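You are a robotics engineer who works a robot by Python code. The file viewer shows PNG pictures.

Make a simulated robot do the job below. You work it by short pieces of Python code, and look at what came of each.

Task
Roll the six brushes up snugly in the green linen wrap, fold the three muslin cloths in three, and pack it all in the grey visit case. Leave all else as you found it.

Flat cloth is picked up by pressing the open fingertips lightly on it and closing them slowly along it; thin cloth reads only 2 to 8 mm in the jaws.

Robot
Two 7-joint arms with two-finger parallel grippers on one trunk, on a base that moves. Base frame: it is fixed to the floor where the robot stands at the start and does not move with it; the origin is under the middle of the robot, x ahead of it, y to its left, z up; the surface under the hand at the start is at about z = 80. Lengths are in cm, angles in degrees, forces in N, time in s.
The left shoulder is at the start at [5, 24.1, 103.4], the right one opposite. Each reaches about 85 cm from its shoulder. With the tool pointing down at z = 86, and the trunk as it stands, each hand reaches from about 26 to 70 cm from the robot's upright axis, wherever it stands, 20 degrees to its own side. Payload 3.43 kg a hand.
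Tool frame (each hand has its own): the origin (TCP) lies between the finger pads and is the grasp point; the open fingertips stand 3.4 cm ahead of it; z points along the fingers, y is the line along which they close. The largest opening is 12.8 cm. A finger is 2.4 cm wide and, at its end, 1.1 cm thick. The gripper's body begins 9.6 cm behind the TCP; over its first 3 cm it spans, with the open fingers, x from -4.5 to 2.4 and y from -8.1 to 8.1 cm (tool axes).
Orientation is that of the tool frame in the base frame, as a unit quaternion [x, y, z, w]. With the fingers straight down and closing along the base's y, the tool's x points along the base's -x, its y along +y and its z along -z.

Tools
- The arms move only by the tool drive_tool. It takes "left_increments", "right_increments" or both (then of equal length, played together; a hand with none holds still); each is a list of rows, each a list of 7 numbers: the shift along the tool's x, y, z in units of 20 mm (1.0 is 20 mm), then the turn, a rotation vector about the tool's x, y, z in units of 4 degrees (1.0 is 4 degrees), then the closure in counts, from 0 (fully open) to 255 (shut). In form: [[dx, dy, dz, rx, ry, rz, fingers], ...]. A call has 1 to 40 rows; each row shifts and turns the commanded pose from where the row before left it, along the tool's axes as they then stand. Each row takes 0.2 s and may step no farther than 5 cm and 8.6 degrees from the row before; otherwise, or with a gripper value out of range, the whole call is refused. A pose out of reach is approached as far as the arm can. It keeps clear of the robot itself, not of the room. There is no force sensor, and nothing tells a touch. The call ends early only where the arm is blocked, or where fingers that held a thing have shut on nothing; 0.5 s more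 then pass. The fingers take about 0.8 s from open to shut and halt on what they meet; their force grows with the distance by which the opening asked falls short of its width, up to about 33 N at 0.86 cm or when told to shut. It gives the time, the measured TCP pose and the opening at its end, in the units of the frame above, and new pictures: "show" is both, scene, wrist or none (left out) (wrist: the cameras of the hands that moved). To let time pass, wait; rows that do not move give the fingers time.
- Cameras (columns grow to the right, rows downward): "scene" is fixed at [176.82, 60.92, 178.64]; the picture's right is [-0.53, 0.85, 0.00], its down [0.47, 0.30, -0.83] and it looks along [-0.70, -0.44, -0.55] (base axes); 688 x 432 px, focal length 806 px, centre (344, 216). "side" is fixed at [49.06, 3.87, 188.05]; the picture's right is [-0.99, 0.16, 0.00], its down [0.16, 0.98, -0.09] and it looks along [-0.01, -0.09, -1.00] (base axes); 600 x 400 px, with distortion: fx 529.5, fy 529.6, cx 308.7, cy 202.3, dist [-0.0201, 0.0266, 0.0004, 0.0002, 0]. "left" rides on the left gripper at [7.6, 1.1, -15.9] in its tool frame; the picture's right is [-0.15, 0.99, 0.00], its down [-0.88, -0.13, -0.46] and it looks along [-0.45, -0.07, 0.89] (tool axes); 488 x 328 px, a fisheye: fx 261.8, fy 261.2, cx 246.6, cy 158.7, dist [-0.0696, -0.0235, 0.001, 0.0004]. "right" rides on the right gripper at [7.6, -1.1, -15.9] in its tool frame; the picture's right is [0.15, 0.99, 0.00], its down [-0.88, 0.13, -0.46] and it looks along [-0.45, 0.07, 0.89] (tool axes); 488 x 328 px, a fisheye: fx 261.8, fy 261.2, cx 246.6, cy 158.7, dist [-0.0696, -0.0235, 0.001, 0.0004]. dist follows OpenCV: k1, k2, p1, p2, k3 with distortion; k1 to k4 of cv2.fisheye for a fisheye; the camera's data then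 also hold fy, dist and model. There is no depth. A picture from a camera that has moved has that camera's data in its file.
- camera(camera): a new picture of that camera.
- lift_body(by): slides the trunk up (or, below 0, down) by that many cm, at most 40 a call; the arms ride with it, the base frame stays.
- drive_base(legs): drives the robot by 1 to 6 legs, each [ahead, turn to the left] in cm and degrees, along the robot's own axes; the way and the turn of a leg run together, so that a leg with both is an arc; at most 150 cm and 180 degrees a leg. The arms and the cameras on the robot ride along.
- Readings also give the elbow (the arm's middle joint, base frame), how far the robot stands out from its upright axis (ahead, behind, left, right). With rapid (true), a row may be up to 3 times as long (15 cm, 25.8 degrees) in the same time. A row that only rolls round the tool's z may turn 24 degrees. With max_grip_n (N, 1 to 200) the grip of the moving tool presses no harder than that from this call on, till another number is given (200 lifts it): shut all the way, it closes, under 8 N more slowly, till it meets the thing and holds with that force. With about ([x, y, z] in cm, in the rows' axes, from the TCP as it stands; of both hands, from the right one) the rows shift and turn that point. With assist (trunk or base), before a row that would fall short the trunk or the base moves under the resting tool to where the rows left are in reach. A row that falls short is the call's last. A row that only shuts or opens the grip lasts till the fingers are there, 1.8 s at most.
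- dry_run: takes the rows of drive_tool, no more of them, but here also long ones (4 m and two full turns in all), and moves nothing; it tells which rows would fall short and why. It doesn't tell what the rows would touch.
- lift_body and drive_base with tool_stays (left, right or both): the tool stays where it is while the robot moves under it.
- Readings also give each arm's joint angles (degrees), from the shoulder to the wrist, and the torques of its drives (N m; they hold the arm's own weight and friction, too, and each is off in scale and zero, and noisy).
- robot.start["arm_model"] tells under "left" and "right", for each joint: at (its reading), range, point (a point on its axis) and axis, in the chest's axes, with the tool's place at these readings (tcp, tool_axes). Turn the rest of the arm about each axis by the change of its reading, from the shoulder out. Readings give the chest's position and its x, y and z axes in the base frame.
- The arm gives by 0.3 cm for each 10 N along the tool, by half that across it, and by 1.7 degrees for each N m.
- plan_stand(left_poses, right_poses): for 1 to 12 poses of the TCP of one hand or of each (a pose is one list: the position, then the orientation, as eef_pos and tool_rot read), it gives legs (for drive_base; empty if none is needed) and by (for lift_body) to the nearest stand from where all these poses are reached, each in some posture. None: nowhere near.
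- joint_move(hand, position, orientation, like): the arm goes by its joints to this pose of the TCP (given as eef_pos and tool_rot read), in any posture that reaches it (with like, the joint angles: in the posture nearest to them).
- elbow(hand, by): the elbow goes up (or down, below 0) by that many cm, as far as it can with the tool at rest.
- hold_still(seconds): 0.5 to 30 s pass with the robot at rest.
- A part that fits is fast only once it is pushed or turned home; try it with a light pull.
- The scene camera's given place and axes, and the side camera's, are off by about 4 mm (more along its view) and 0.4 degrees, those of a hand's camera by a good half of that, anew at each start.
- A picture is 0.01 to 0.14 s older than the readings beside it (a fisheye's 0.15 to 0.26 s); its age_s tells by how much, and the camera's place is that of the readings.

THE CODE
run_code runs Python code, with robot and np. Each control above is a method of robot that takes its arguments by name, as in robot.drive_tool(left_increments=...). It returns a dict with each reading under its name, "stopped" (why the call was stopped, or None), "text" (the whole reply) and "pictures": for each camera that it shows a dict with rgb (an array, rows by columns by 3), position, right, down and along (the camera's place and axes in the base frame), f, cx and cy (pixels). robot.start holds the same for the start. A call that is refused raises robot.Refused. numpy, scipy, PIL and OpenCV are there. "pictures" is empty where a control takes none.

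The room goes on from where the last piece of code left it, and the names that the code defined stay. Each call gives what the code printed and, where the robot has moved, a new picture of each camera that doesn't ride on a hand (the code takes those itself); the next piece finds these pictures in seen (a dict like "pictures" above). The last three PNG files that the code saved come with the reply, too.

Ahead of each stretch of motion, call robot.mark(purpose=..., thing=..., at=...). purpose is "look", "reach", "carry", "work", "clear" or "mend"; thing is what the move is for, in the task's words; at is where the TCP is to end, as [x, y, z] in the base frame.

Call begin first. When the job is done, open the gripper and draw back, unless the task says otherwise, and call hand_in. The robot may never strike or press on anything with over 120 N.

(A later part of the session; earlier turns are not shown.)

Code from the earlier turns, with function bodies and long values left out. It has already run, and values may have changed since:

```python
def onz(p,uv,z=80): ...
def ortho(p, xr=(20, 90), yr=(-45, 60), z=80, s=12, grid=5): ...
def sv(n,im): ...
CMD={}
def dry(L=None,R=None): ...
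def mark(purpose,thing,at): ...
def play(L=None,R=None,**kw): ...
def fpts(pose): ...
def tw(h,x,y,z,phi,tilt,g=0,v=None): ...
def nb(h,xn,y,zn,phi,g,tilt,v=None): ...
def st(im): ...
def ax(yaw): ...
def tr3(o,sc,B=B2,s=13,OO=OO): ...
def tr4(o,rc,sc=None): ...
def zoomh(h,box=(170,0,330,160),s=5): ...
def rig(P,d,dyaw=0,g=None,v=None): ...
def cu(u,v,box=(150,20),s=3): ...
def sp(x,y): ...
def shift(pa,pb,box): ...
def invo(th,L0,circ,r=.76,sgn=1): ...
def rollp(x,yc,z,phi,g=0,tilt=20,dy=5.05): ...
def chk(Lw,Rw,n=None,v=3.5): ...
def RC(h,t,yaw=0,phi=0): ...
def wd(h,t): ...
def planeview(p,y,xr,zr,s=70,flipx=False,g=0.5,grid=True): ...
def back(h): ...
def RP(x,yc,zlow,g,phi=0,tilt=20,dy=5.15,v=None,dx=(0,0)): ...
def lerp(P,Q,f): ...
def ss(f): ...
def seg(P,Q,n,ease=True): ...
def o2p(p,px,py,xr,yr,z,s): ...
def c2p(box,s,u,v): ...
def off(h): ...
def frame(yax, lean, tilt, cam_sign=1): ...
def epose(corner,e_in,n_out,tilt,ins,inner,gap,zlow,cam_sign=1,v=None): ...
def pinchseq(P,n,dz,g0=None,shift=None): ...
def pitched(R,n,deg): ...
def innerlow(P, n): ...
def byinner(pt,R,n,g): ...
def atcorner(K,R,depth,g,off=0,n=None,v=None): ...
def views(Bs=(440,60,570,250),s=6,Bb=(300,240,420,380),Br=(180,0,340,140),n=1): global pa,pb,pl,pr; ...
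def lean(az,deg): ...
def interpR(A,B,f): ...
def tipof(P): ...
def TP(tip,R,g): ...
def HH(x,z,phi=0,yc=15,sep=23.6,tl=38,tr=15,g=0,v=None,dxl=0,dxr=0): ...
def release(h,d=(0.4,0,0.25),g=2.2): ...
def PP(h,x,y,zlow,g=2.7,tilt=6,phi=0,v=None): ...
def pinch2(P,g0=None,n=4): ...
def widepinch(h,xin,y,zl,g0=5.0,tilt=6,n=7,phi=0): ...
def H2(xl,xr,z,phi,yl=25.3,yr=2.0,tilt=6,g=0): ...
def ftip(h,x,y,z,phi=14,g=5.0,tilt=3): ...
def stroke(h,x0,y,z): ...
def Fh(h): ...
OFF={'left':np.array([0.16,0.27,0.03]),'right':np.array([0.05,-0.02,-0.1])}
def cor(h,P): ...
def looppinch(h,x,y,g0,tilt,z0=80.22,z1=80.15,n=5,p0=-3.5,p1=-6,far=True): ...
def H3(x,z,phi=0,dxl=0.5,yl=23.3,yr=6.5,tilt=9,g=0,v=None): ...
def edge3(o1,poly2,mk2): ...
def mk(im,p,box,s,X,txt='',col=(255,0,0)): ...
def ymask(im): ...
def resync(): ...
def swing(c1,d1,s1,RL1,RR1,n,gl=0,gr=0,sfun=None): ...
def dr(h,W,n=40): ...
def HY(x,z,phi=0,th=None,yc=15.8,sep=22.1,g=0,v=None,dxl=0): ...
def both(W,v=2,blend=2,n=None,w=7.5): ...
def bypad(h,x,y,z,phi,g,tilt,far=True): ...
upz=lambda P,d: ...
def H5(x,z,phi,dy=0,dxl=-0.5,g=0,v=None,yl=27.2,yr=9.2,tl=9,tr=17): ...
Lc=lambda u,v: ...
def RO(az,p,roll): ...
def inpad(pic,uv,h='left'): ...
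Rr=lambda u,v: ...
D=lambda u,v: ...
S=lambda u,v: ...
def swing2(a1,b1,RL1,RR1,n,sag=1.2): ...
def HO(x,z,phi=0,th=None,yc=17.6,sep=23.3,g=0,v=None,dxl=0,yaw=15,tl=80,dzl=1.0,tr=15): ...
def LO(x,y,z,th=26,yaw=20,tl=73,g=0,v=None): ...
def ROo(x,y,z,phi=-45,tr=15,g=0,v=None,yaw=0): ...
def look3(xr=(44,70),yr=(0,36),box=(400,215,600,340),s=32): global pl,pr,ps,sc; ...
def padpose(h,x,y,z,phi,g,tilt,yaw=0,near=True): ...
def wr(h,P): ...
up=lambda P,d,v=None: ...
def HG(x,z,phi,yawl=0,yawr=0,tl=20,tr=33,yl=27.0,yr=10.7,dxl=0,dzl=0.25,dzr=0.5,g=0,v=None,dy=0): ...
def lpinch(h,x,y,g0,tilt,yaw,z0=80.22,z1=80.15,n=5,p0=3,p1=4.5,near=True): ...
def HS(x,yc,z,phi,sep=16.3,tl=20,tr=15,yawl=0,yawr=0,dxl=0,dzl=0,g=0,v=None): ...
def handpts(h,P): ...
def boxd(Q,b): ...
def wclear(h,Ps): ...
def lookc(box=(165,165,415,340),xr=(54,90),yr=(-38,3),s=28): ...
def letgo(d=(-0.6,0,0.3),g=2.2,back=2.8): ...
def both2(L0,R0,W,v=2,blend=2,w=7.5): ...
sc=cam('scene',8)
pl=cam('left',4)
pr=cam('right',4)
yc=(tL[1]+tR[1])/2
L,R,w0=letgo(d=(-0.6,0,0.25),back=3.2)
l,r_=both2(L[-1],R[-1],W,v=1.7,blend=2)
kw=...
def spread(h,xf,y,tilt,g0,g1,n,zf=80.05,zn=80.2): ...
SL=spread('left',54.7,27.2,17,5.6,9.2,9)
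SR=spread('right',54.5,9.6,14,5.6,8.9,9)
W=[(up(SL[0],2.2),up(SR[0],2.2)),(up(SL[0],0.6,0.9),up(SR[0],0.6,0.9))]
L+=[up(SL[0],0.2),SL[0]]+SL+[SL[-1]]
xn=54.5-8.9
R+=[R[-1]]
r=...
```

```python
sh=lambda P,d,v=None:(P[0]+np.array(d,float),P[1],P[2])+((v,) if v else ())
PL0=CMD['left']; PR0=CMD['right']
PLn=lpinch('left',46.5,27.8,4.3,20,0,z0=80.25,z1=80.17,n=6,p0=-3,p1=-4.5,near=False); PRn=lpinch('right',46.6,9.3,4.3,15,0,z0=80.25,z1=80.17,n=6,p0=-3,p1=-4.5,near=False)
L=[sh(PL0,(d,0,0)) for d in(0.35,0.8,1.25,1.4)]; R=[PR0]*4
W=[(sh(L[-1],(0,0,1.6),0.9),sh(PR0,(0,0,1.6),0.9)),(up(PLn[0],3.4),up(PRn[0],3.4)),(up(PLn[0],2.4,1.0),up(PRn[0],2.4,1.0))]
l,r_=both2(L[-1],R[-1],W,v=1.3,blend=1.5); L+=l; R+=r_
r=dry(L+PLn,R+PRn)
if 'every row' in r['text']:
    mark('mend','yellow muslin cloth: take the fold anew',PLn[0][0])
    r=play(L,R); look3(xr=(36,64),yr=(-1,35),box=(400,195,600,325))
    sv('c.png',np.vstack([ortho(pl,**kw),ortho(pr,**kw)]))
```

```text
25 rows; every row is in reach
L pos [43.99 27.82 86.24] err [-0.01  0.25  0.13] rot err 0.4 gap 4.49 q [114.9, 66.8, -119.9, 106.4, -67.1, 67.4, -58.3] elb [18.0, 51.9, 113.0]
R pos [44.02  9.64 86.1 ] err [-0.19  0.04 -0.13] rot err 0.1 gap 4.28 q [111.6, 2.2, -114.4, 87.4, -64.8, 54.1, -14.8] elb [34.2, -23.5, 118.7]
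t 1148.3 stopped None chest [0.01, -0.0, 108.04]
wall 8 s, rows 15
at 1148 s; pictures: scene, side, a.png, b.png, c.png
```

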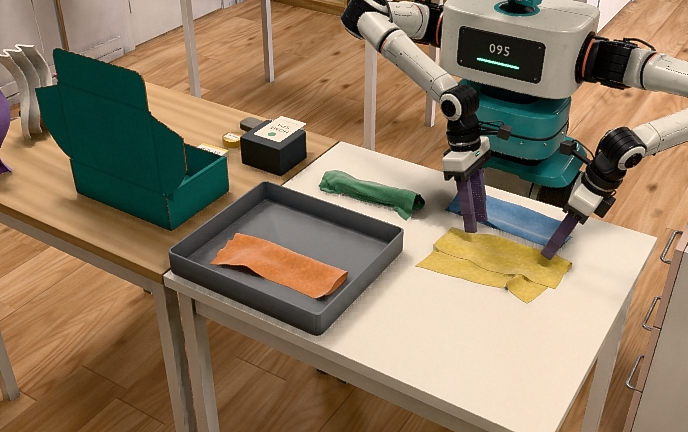

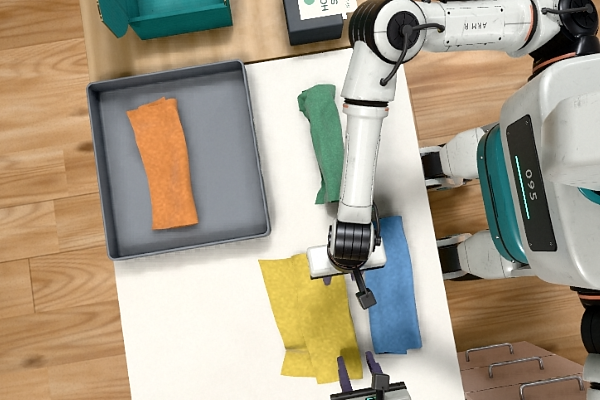

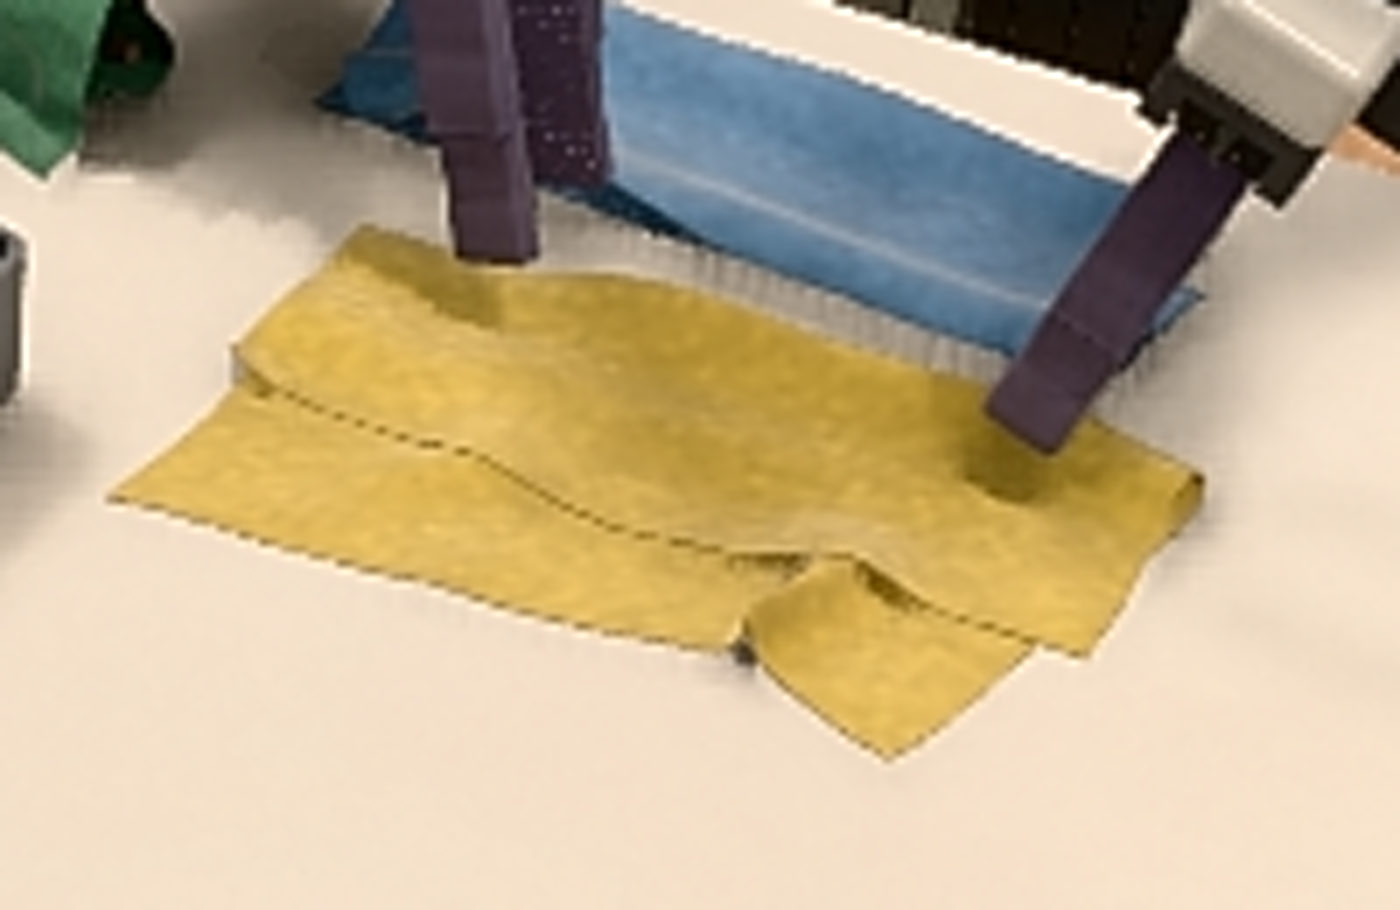

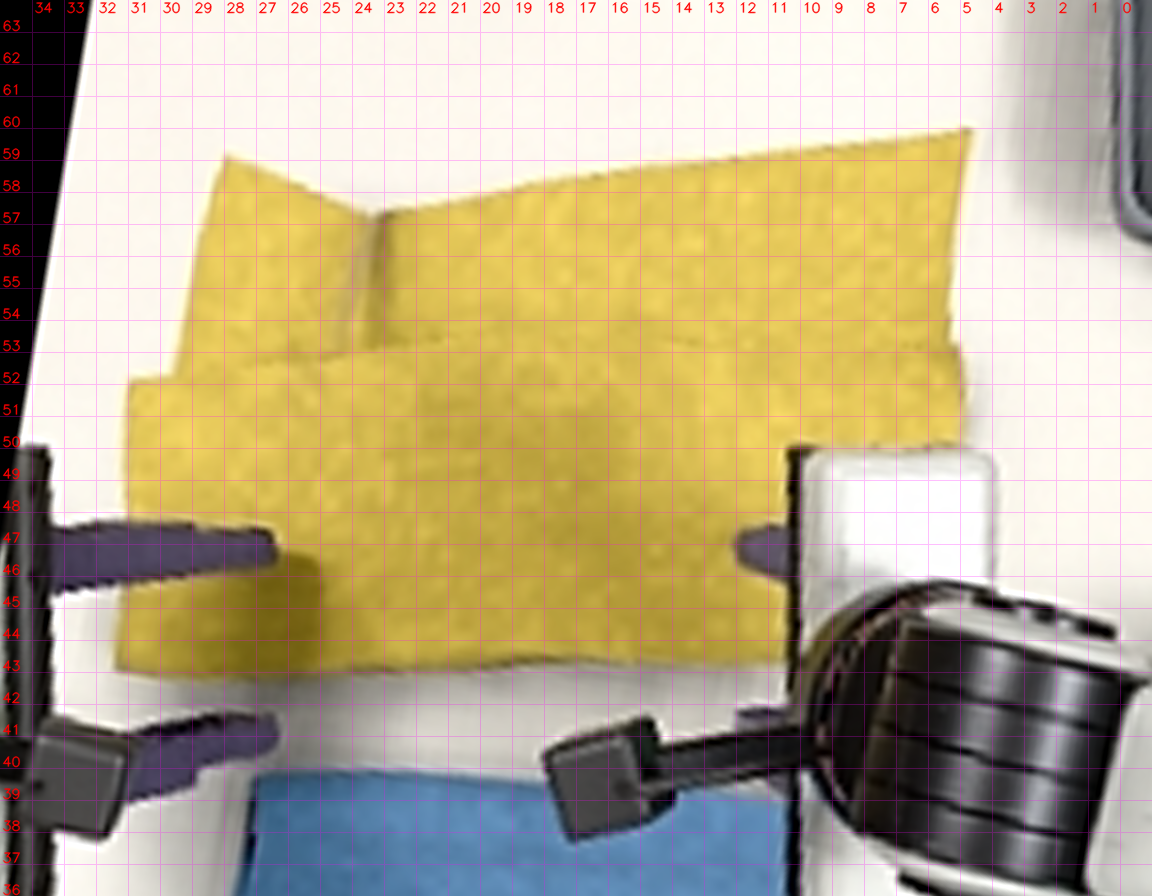

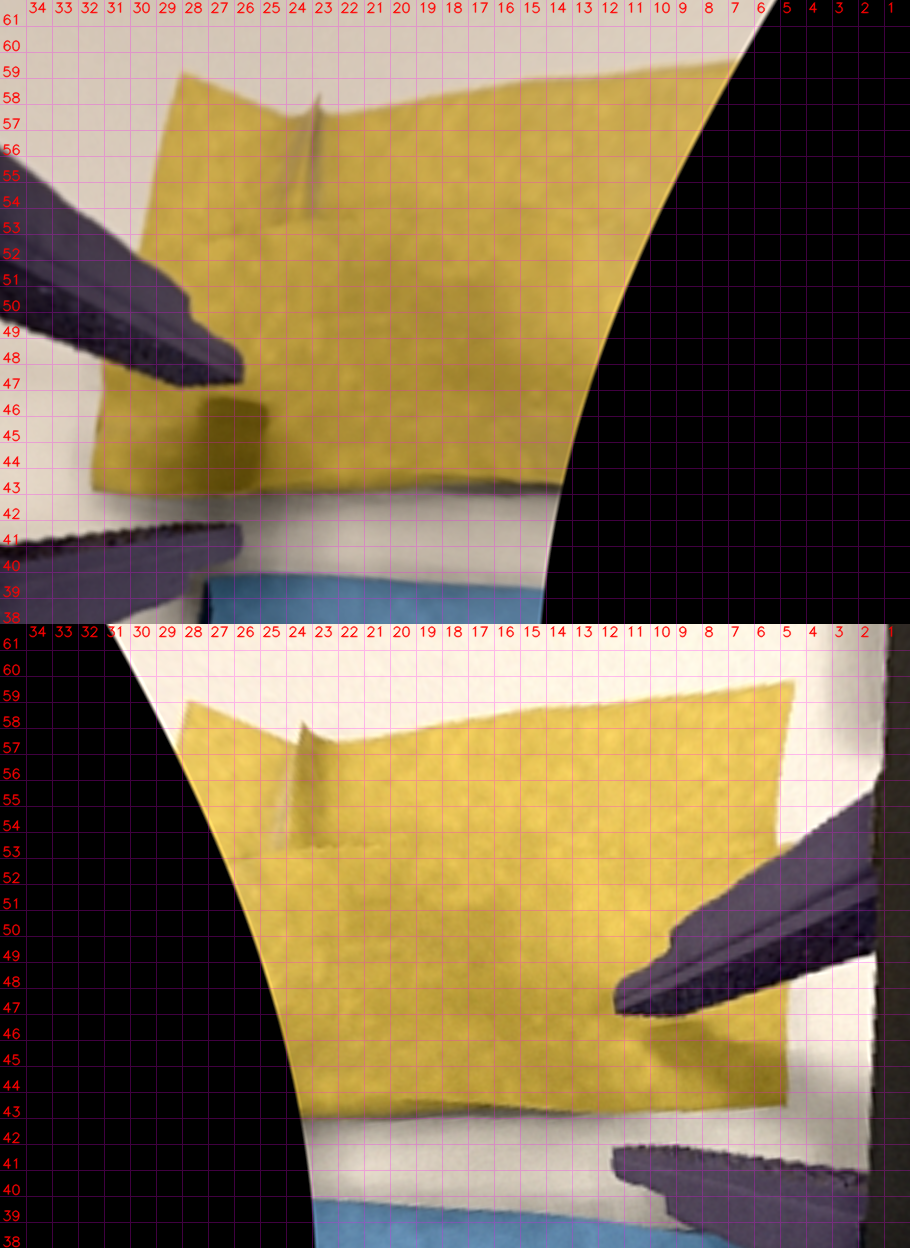

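```python
L=[up(PLn[0],1.4),up(PLn[0],0.6),up(PLn[0],0.15),PLn[0]]+PLn[1:]+[PLn[-1]]
R=[up(PRn[0],1.4),up(PRn[0],0.6),up(PRn[0],0.15),PRn[0]]+PRn[1:]+[PRn[-1]]
mark('mend','yellow muslin cloth: take the fold anew',PLn[-1][0])
r=play(L,R)
gl,gr=r['left_finger_gap'],r['right_finger_gap']
if min(gl,gr)>0.12:
    tL=tipof(CMD['left'])+OFF['left']; tR=tipof(CMD['right'])+OFF['right']
    yc=(tL[1]+tR[1])/2; sep=tL[1]-tR[1]; kk=dict(sep=sep+0.25)
    W=[HS(46.0,yc,83.5,-1,v=1.1,**kk),HS(45.0,yc,87.0,5,tr=16,**kk),HS(44.2,yc,89.2,10,tr=17,yawr=-3,**kk)]
    L,R=both(W,v=1.4,blend=2)
    r=dry(L,R)
    if 'every row' in r['text']:
        mark('mend','yellow muslin cloth: refold',L[-1][0]); r=play(L,R)
look3(xr=(36,64),yr=(-1,35),box=(400,175,600,315))
```

```text
L pos [45.78 27.75 83.92] err [-0.05  0.18  0.2 ] rot err 0.4 gap 1.13 q [110.5, 64.5, -119.7, 103.1, -68.2, 63.1, -60.6] elb [19.3, 51.3, 112.3]
R pos [45.79  9.8  84.22] err [-0.25  0.2   0.38] rot err 0.3 gap 0.42 q [108.8, 1.3, -115.7, 84.2, -67.0, 52.4, -16.5] elb [34.7, -23.0, 117.2]
t 1151.2 stopped None chest [-0.08, -0.01, 108.05]
wall 8 s, rows 14
9 rows; every row is in reach
L pos [44.63 27.85 92.53] err [0.04 0.16 0.21] rot err 0.2 gap 1.13 q [117.6, 57.4, -116.8, 91.4, -53.5, 85.1, -59.8] elb [21.6, 49.3, 115.6]
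R pos [44.51  9.43 92.43] err [-0.15  0.1  -0.07] rot err 0.2 gap 0.42 q [110.1, 3.7, -106.4, 74.5, -50.2, 69.7, -23.4] elb [34.4, -24.2, 118.2]
t 1153.5 stopped None chest [-0.0, -0.0, 108.01]
wall 8 s, rows 9
at 1154 s; pictures: scene, side, a.png, b.png, c.png
```

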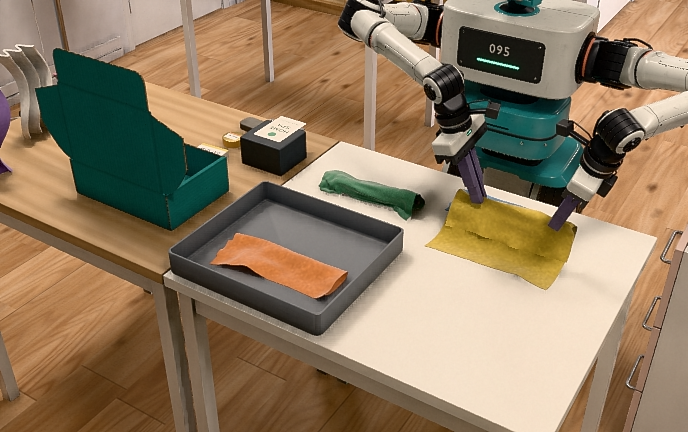

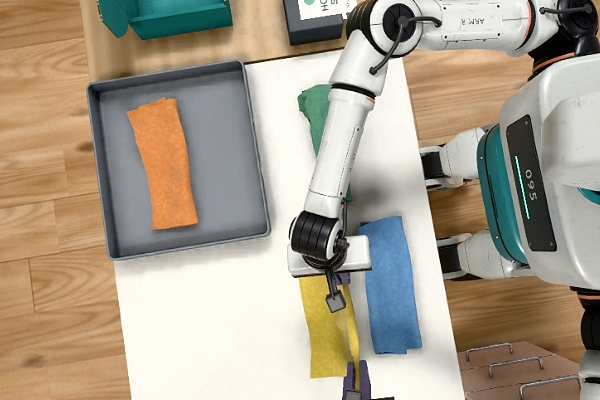

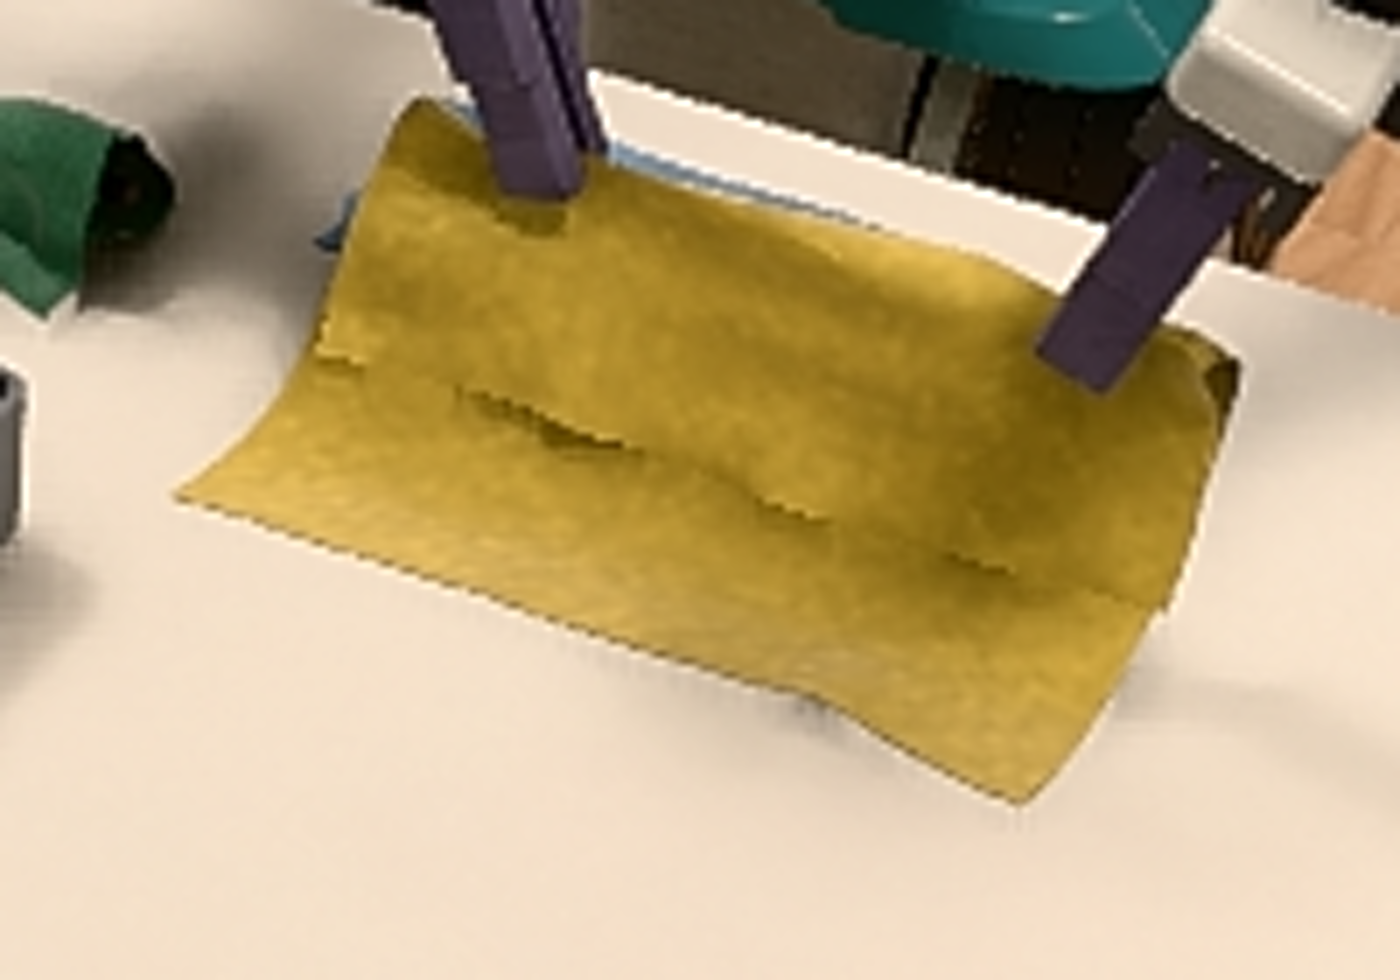

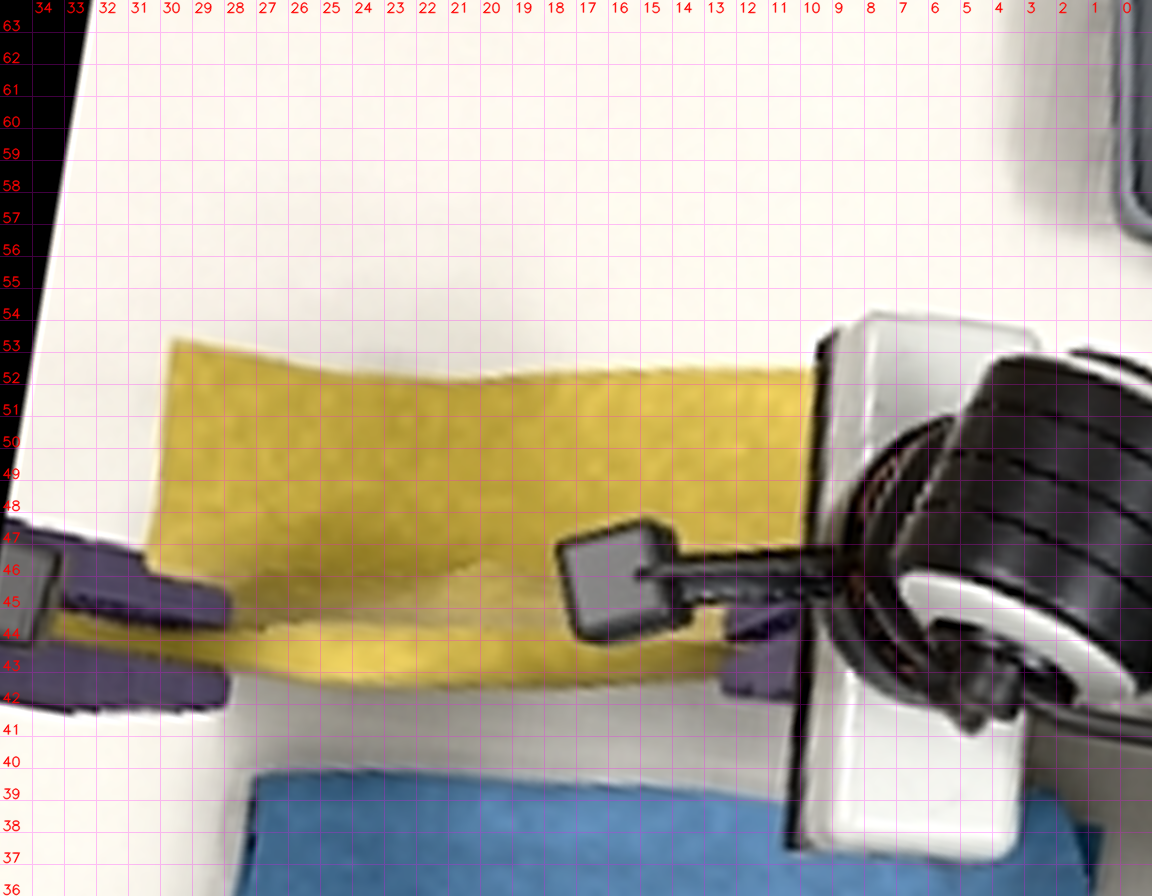

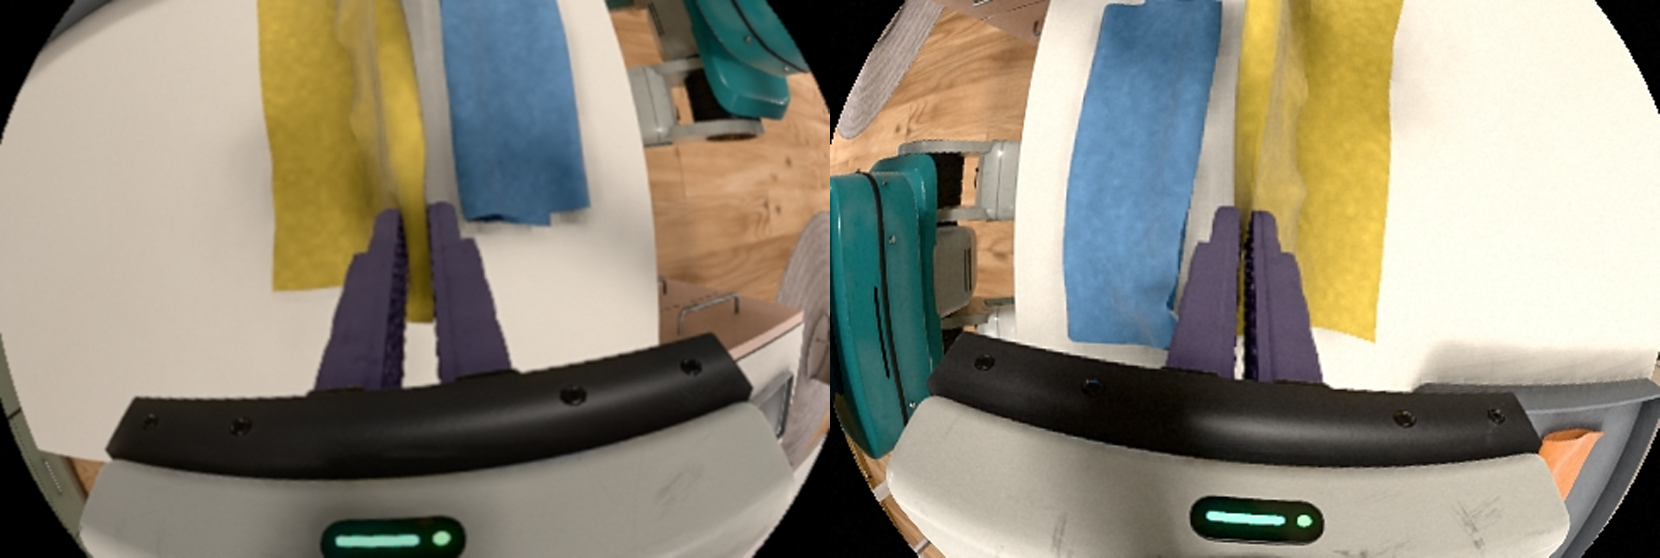

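```python
W=[HS(45.0,yc,88.0,12,tr=18,yawr=-4,**kk),HS(48.0,yc,86.9,15,tr=19,yawr=-6,dxl=0.1,**kk),HS(50.7,yc,85.1,17,tr=19,yawr=-8,dxl=0.2,**kk),HS(52.2,yc,83.3,18,tr=19,yawr=-9,dxl=0.2,**kk),HS(52.7,yc,82.2,18,tr=19,yawr=-9,dxl=0.2,v=0.9,**kk)]
L,R=both(W,v=1.3,blend=2)
print([wr('right',p) for p in R[::3]],wr('right',R[-1]),wclear('right',R))
r=dry(L,R)
if 'every row' in r['text']:
    mark('mend','yellow muslin cloth: refold',L[-1][0]); r=play(L,R)
    look3(xr=(36,64),yr=(-1,35),box=(400,195,600,325))
```

```text
[51.2, 53.8, 56.8, 59.0] 59.4 (np.float64(6.14), 11, np.float64(81.43))
12 rows; every row is in reach
L pos [53.69 27.83 85.27] err [-0.04  0.14  0.06] rot err 0.2 gap 1.13 q [99.5, 34.7, -116.8, 50.6, -46.8, 92.2, -76.6] elb [31.3, 40.3, 111.5]
R pos [53.23  9.22 85.37] err [-0.23  0.11  0.01] rot err 0.2 gap 0.4 q [94.1, -7.4, -106.5, 36.6, -48.0, 79.6, -39.6] elb [35.5, -18.2, 109.6]
t 1156.3 stopped None chest [-0.0, -0.0, 107.99]
wall 9 s, rows 12
at 1156 s; pictures: scene, side, a.png, b.png, c.png
```

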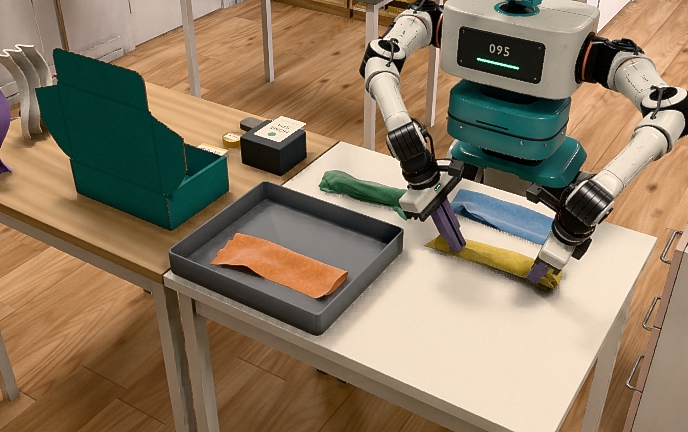

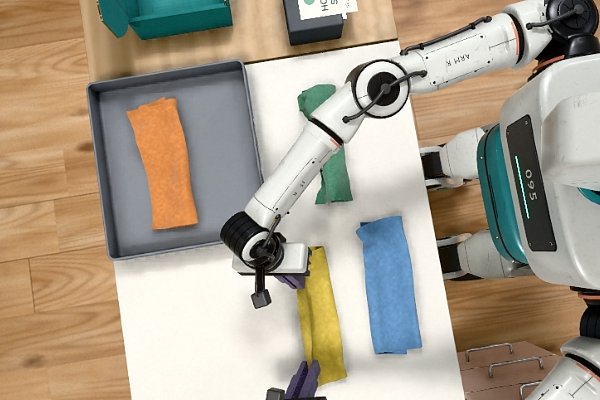

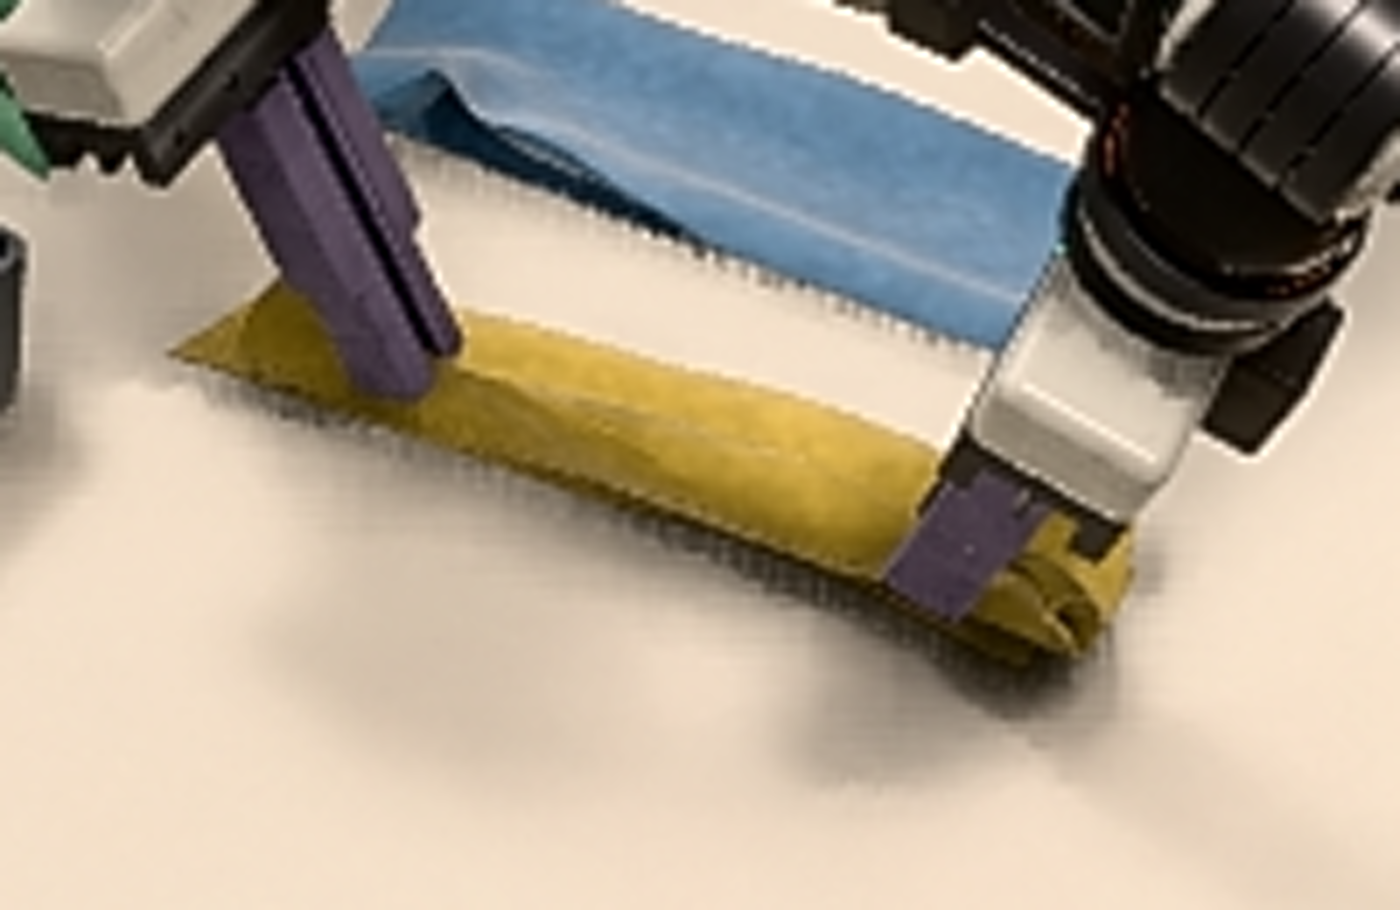

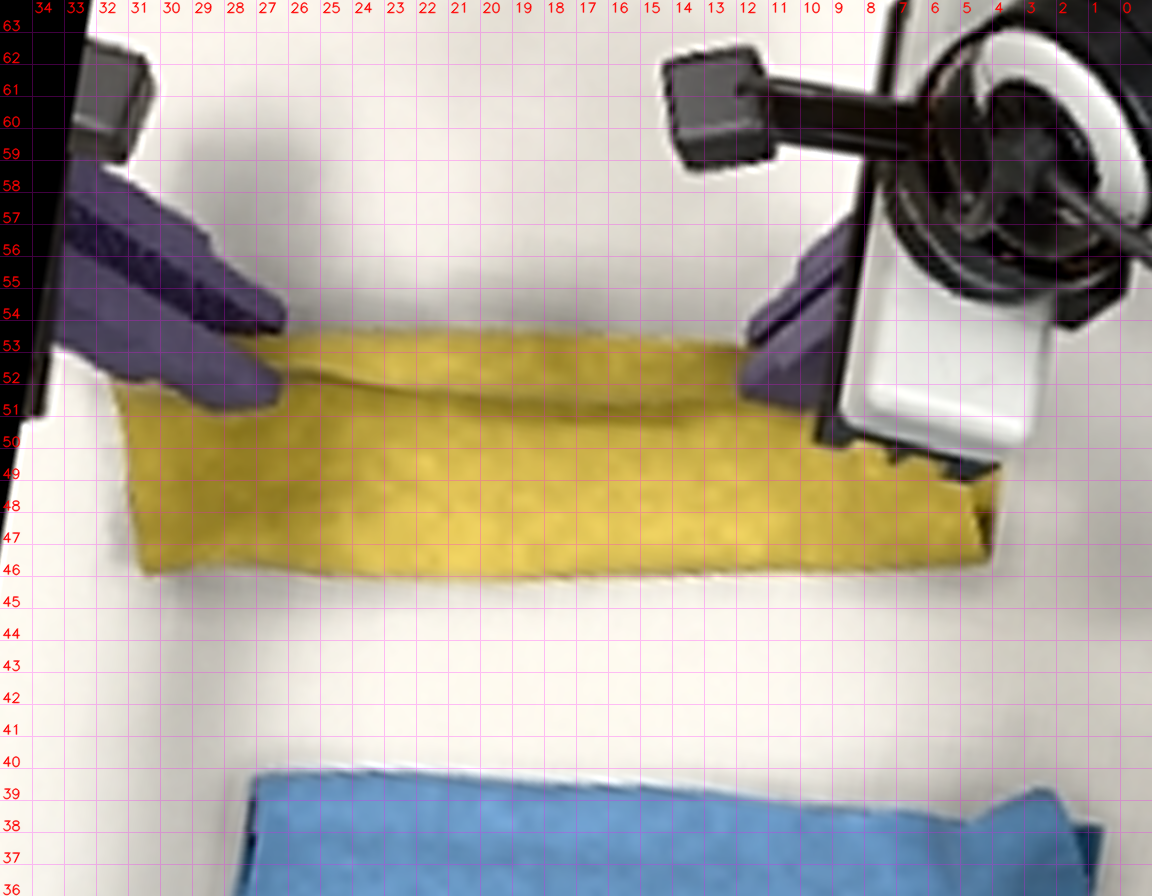

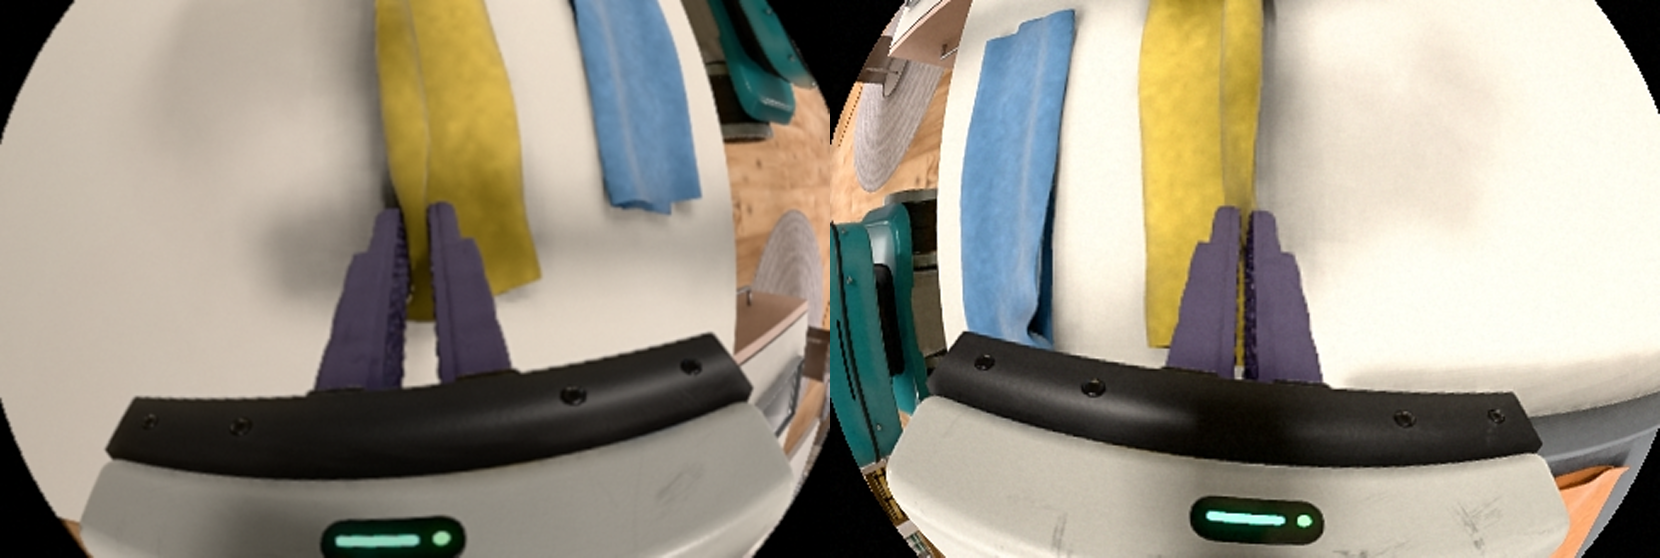

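```python
L=release('left',d=(0.5,0,0.3),g=2.7); R=release('right',d=(0.4,0,0.3),g=2.4)
L[0]=(L[0][0],L[0][1],1.9)
PLn=lpinch('left',50.4,27.0,5.3,20,0,z0=80.3,z1=80.25,n=7,p0=-2.8,p1=-4.5,near=False); PRn=lpinch('right',50.5,8.5,5.3,15,0,z0=80.3,z1=80.25,n=7,p0=-2.8,p1=-4.5,near=False)
W=[HS(53.5,yc,85.6,15,tr=19,yawr=-9,dxl=0.3,g=2.7,v=1.1,**kk),(up(PLn[0],5.8),up(PRn[0],5.8)),(up(PLn[0],3.2,1.2),up(PRn[0],3.2,1.2))]
l,r_=both2(L[-1],R[-1],W,v=1.6,blend=2); L+=l; R+=r_
print(max(wr('right',p) for p in R))
r=dry(L,R)
if 'every row' in r['text']:
    mark('clear','yellow muslin cloth',L[-1][0]); r=play(L,R)
    look3(xr=(36,64),yr=(-1,35),box=(400,195,600,325))
    sv('c.png',np.vstack([ortho(pl,**kw),ortho(pr,**kw)]))
```

```text
59.8
16 rows; every row is in reach
L pos [47.37 26.98 87.06] err [-0.05  0.21  0.12] rot err 0.4 gap 5.25 q [114.2, 60.2, -119.6, 98.5, -63.0, 67.5, -61.0] elb [20.8, 50.09, 113.9]
R pos [47.35  8.9  87.01] err [-0.28  0.1  -0.05] rot err 0.2 gap 5.19 q [110.4, 2.5, -113.8, 80.3, -61.9, 57.4, -22.1] elb [34.4, -23.7, 118.0]
t 1159.9 stopped None chest [0.0, 0.0, 107.9]
wall 6 s, rows 16
at 1160 s; pictures: scene, side, a.png, b.png, c.png
```

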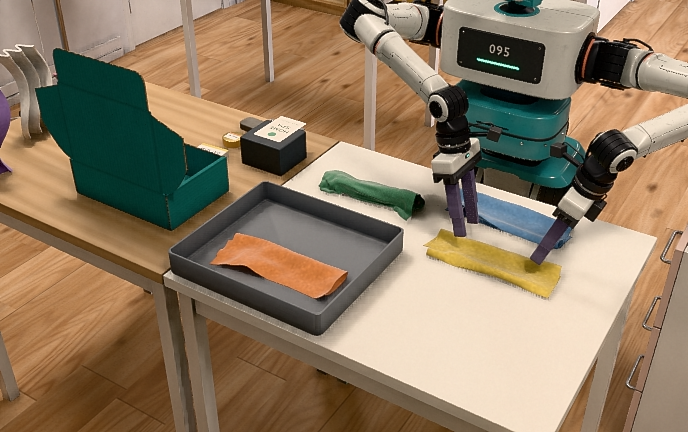

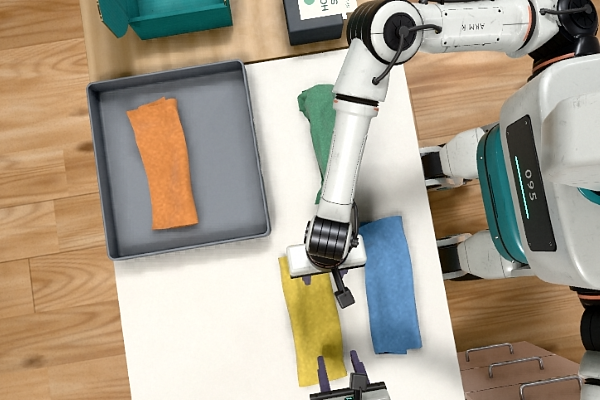

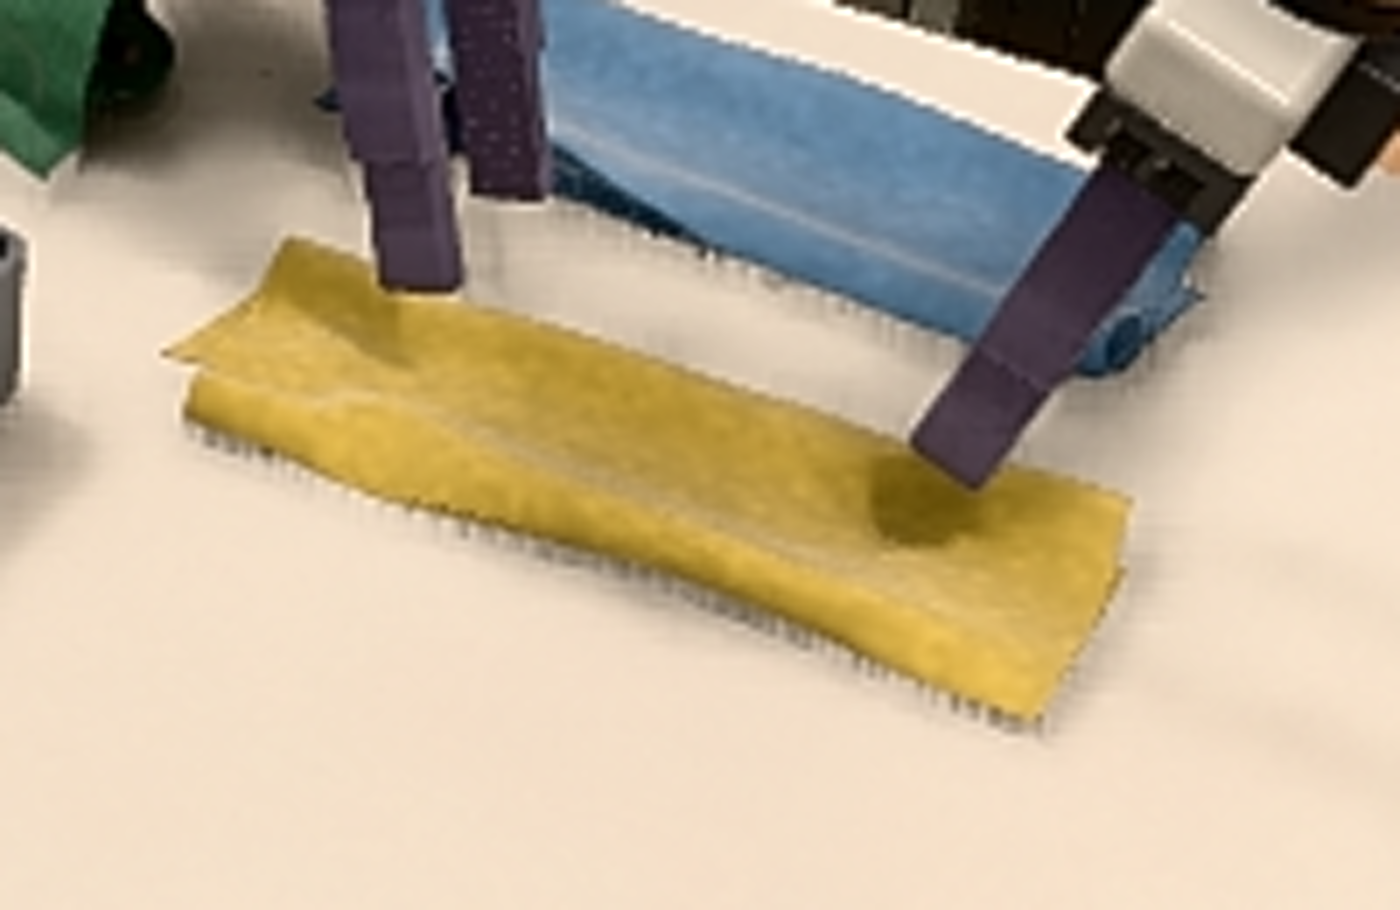

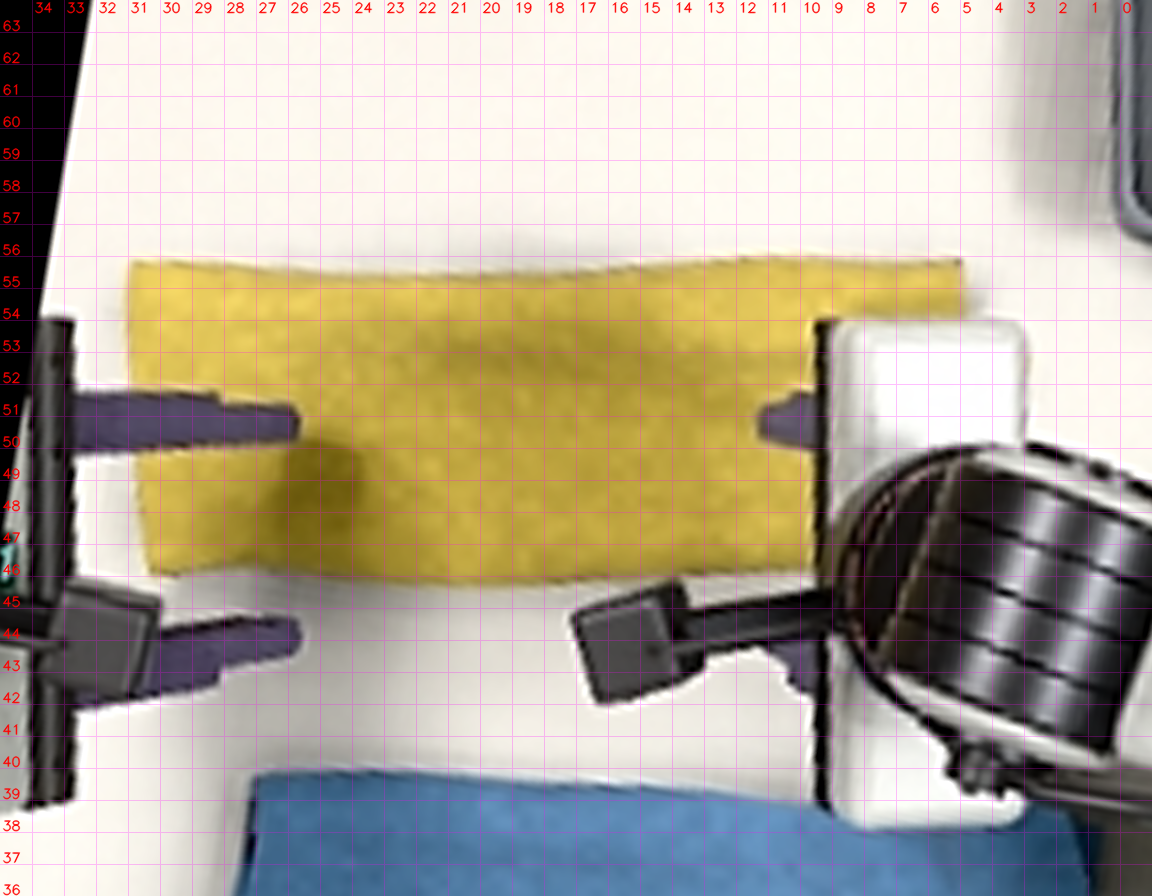

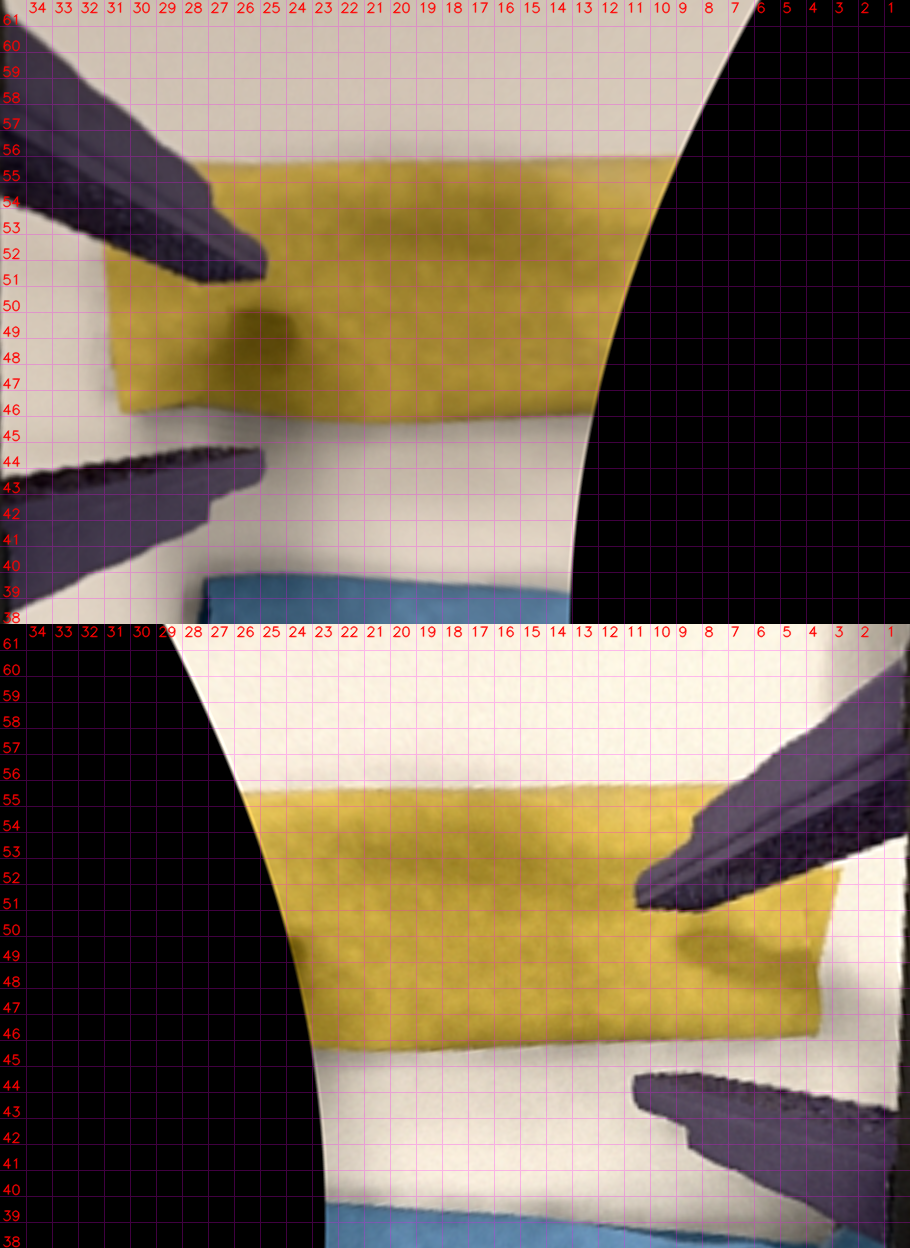

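```python
q=c2p((400,195,600,325),7,1124,570); print('notch',np.round(onz(sc,q,80.5),2))
PLn=lpinch('left',51.2,26.6,6.0,20,0,z0=80.40,z1=80.32,n=8,p0=-3.3,p1=-6,near=False); PRn=lpinch('right',51.2,8.5,6.0,15,0,z0=80.40,z1=80.32,n=8,p0=-3.3,p1=-6,near=False)
print(np.round(fpts(PLn[0])+OFF['left'],2)[np.argsort(fpts(PLn[0])[:,2])][:4].tolist())
W=[(up(PLn[0],2.0),up(PRn[0],2.0)),(up(PLn[0],0.6,0.9),up(PRn[0],0.6,0.9))]
L,R=both(W,v=1.0,blend=1.5)
L+=[up(PLn[0],0.15),PLn[0]]+PLn[1:]+[PLn[-1]]; R+=[up(PRn[0],0.15),PRn[0]]+PRn[1:]+[PRn[-1]]
r=dry(L,R)
if 'every row' in r['text']:
    mark('reach','folded yellow muslin cloth',PLn[-1][0]); r=play(L,R)
    look3(xr=(36,64),yr=(-1,35),box=(400,195,600,325))
```

```text
notch [48.12 30.67 80.5 ]
[[44.11, 26.6, 79.99], [45.21, 26.6, 80.05], [51.2, 26.6, 80.4], [52.3, 26.6, 80.46]]
19 rows; every row is in reach
L pos [50.61 26.47 84.62] err [0.17 0.1  0.77] rot err 0.4 gap 0.34 q [110.0, 56.4, -120.2, 93.7, -64.0, 60.9, -64.0] elb [22.79, 49.0, 113.4]
R pos [50.27  8.91 84.17] err [-0.28  0.11  0.2 ] rot err 0.5 gap 0.44 q [106.7, 0.9, -116.2, 76.0, -65.9, 53.9, -23.8] elb [34.99, -22.8, 116.1]
t 1163.9 stopped None chest [-0.1, -0.03, 107.98]
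wall 12 s, rows 19
at 1164 s; pictures: scene, side, a.png, b.png, c.png
```

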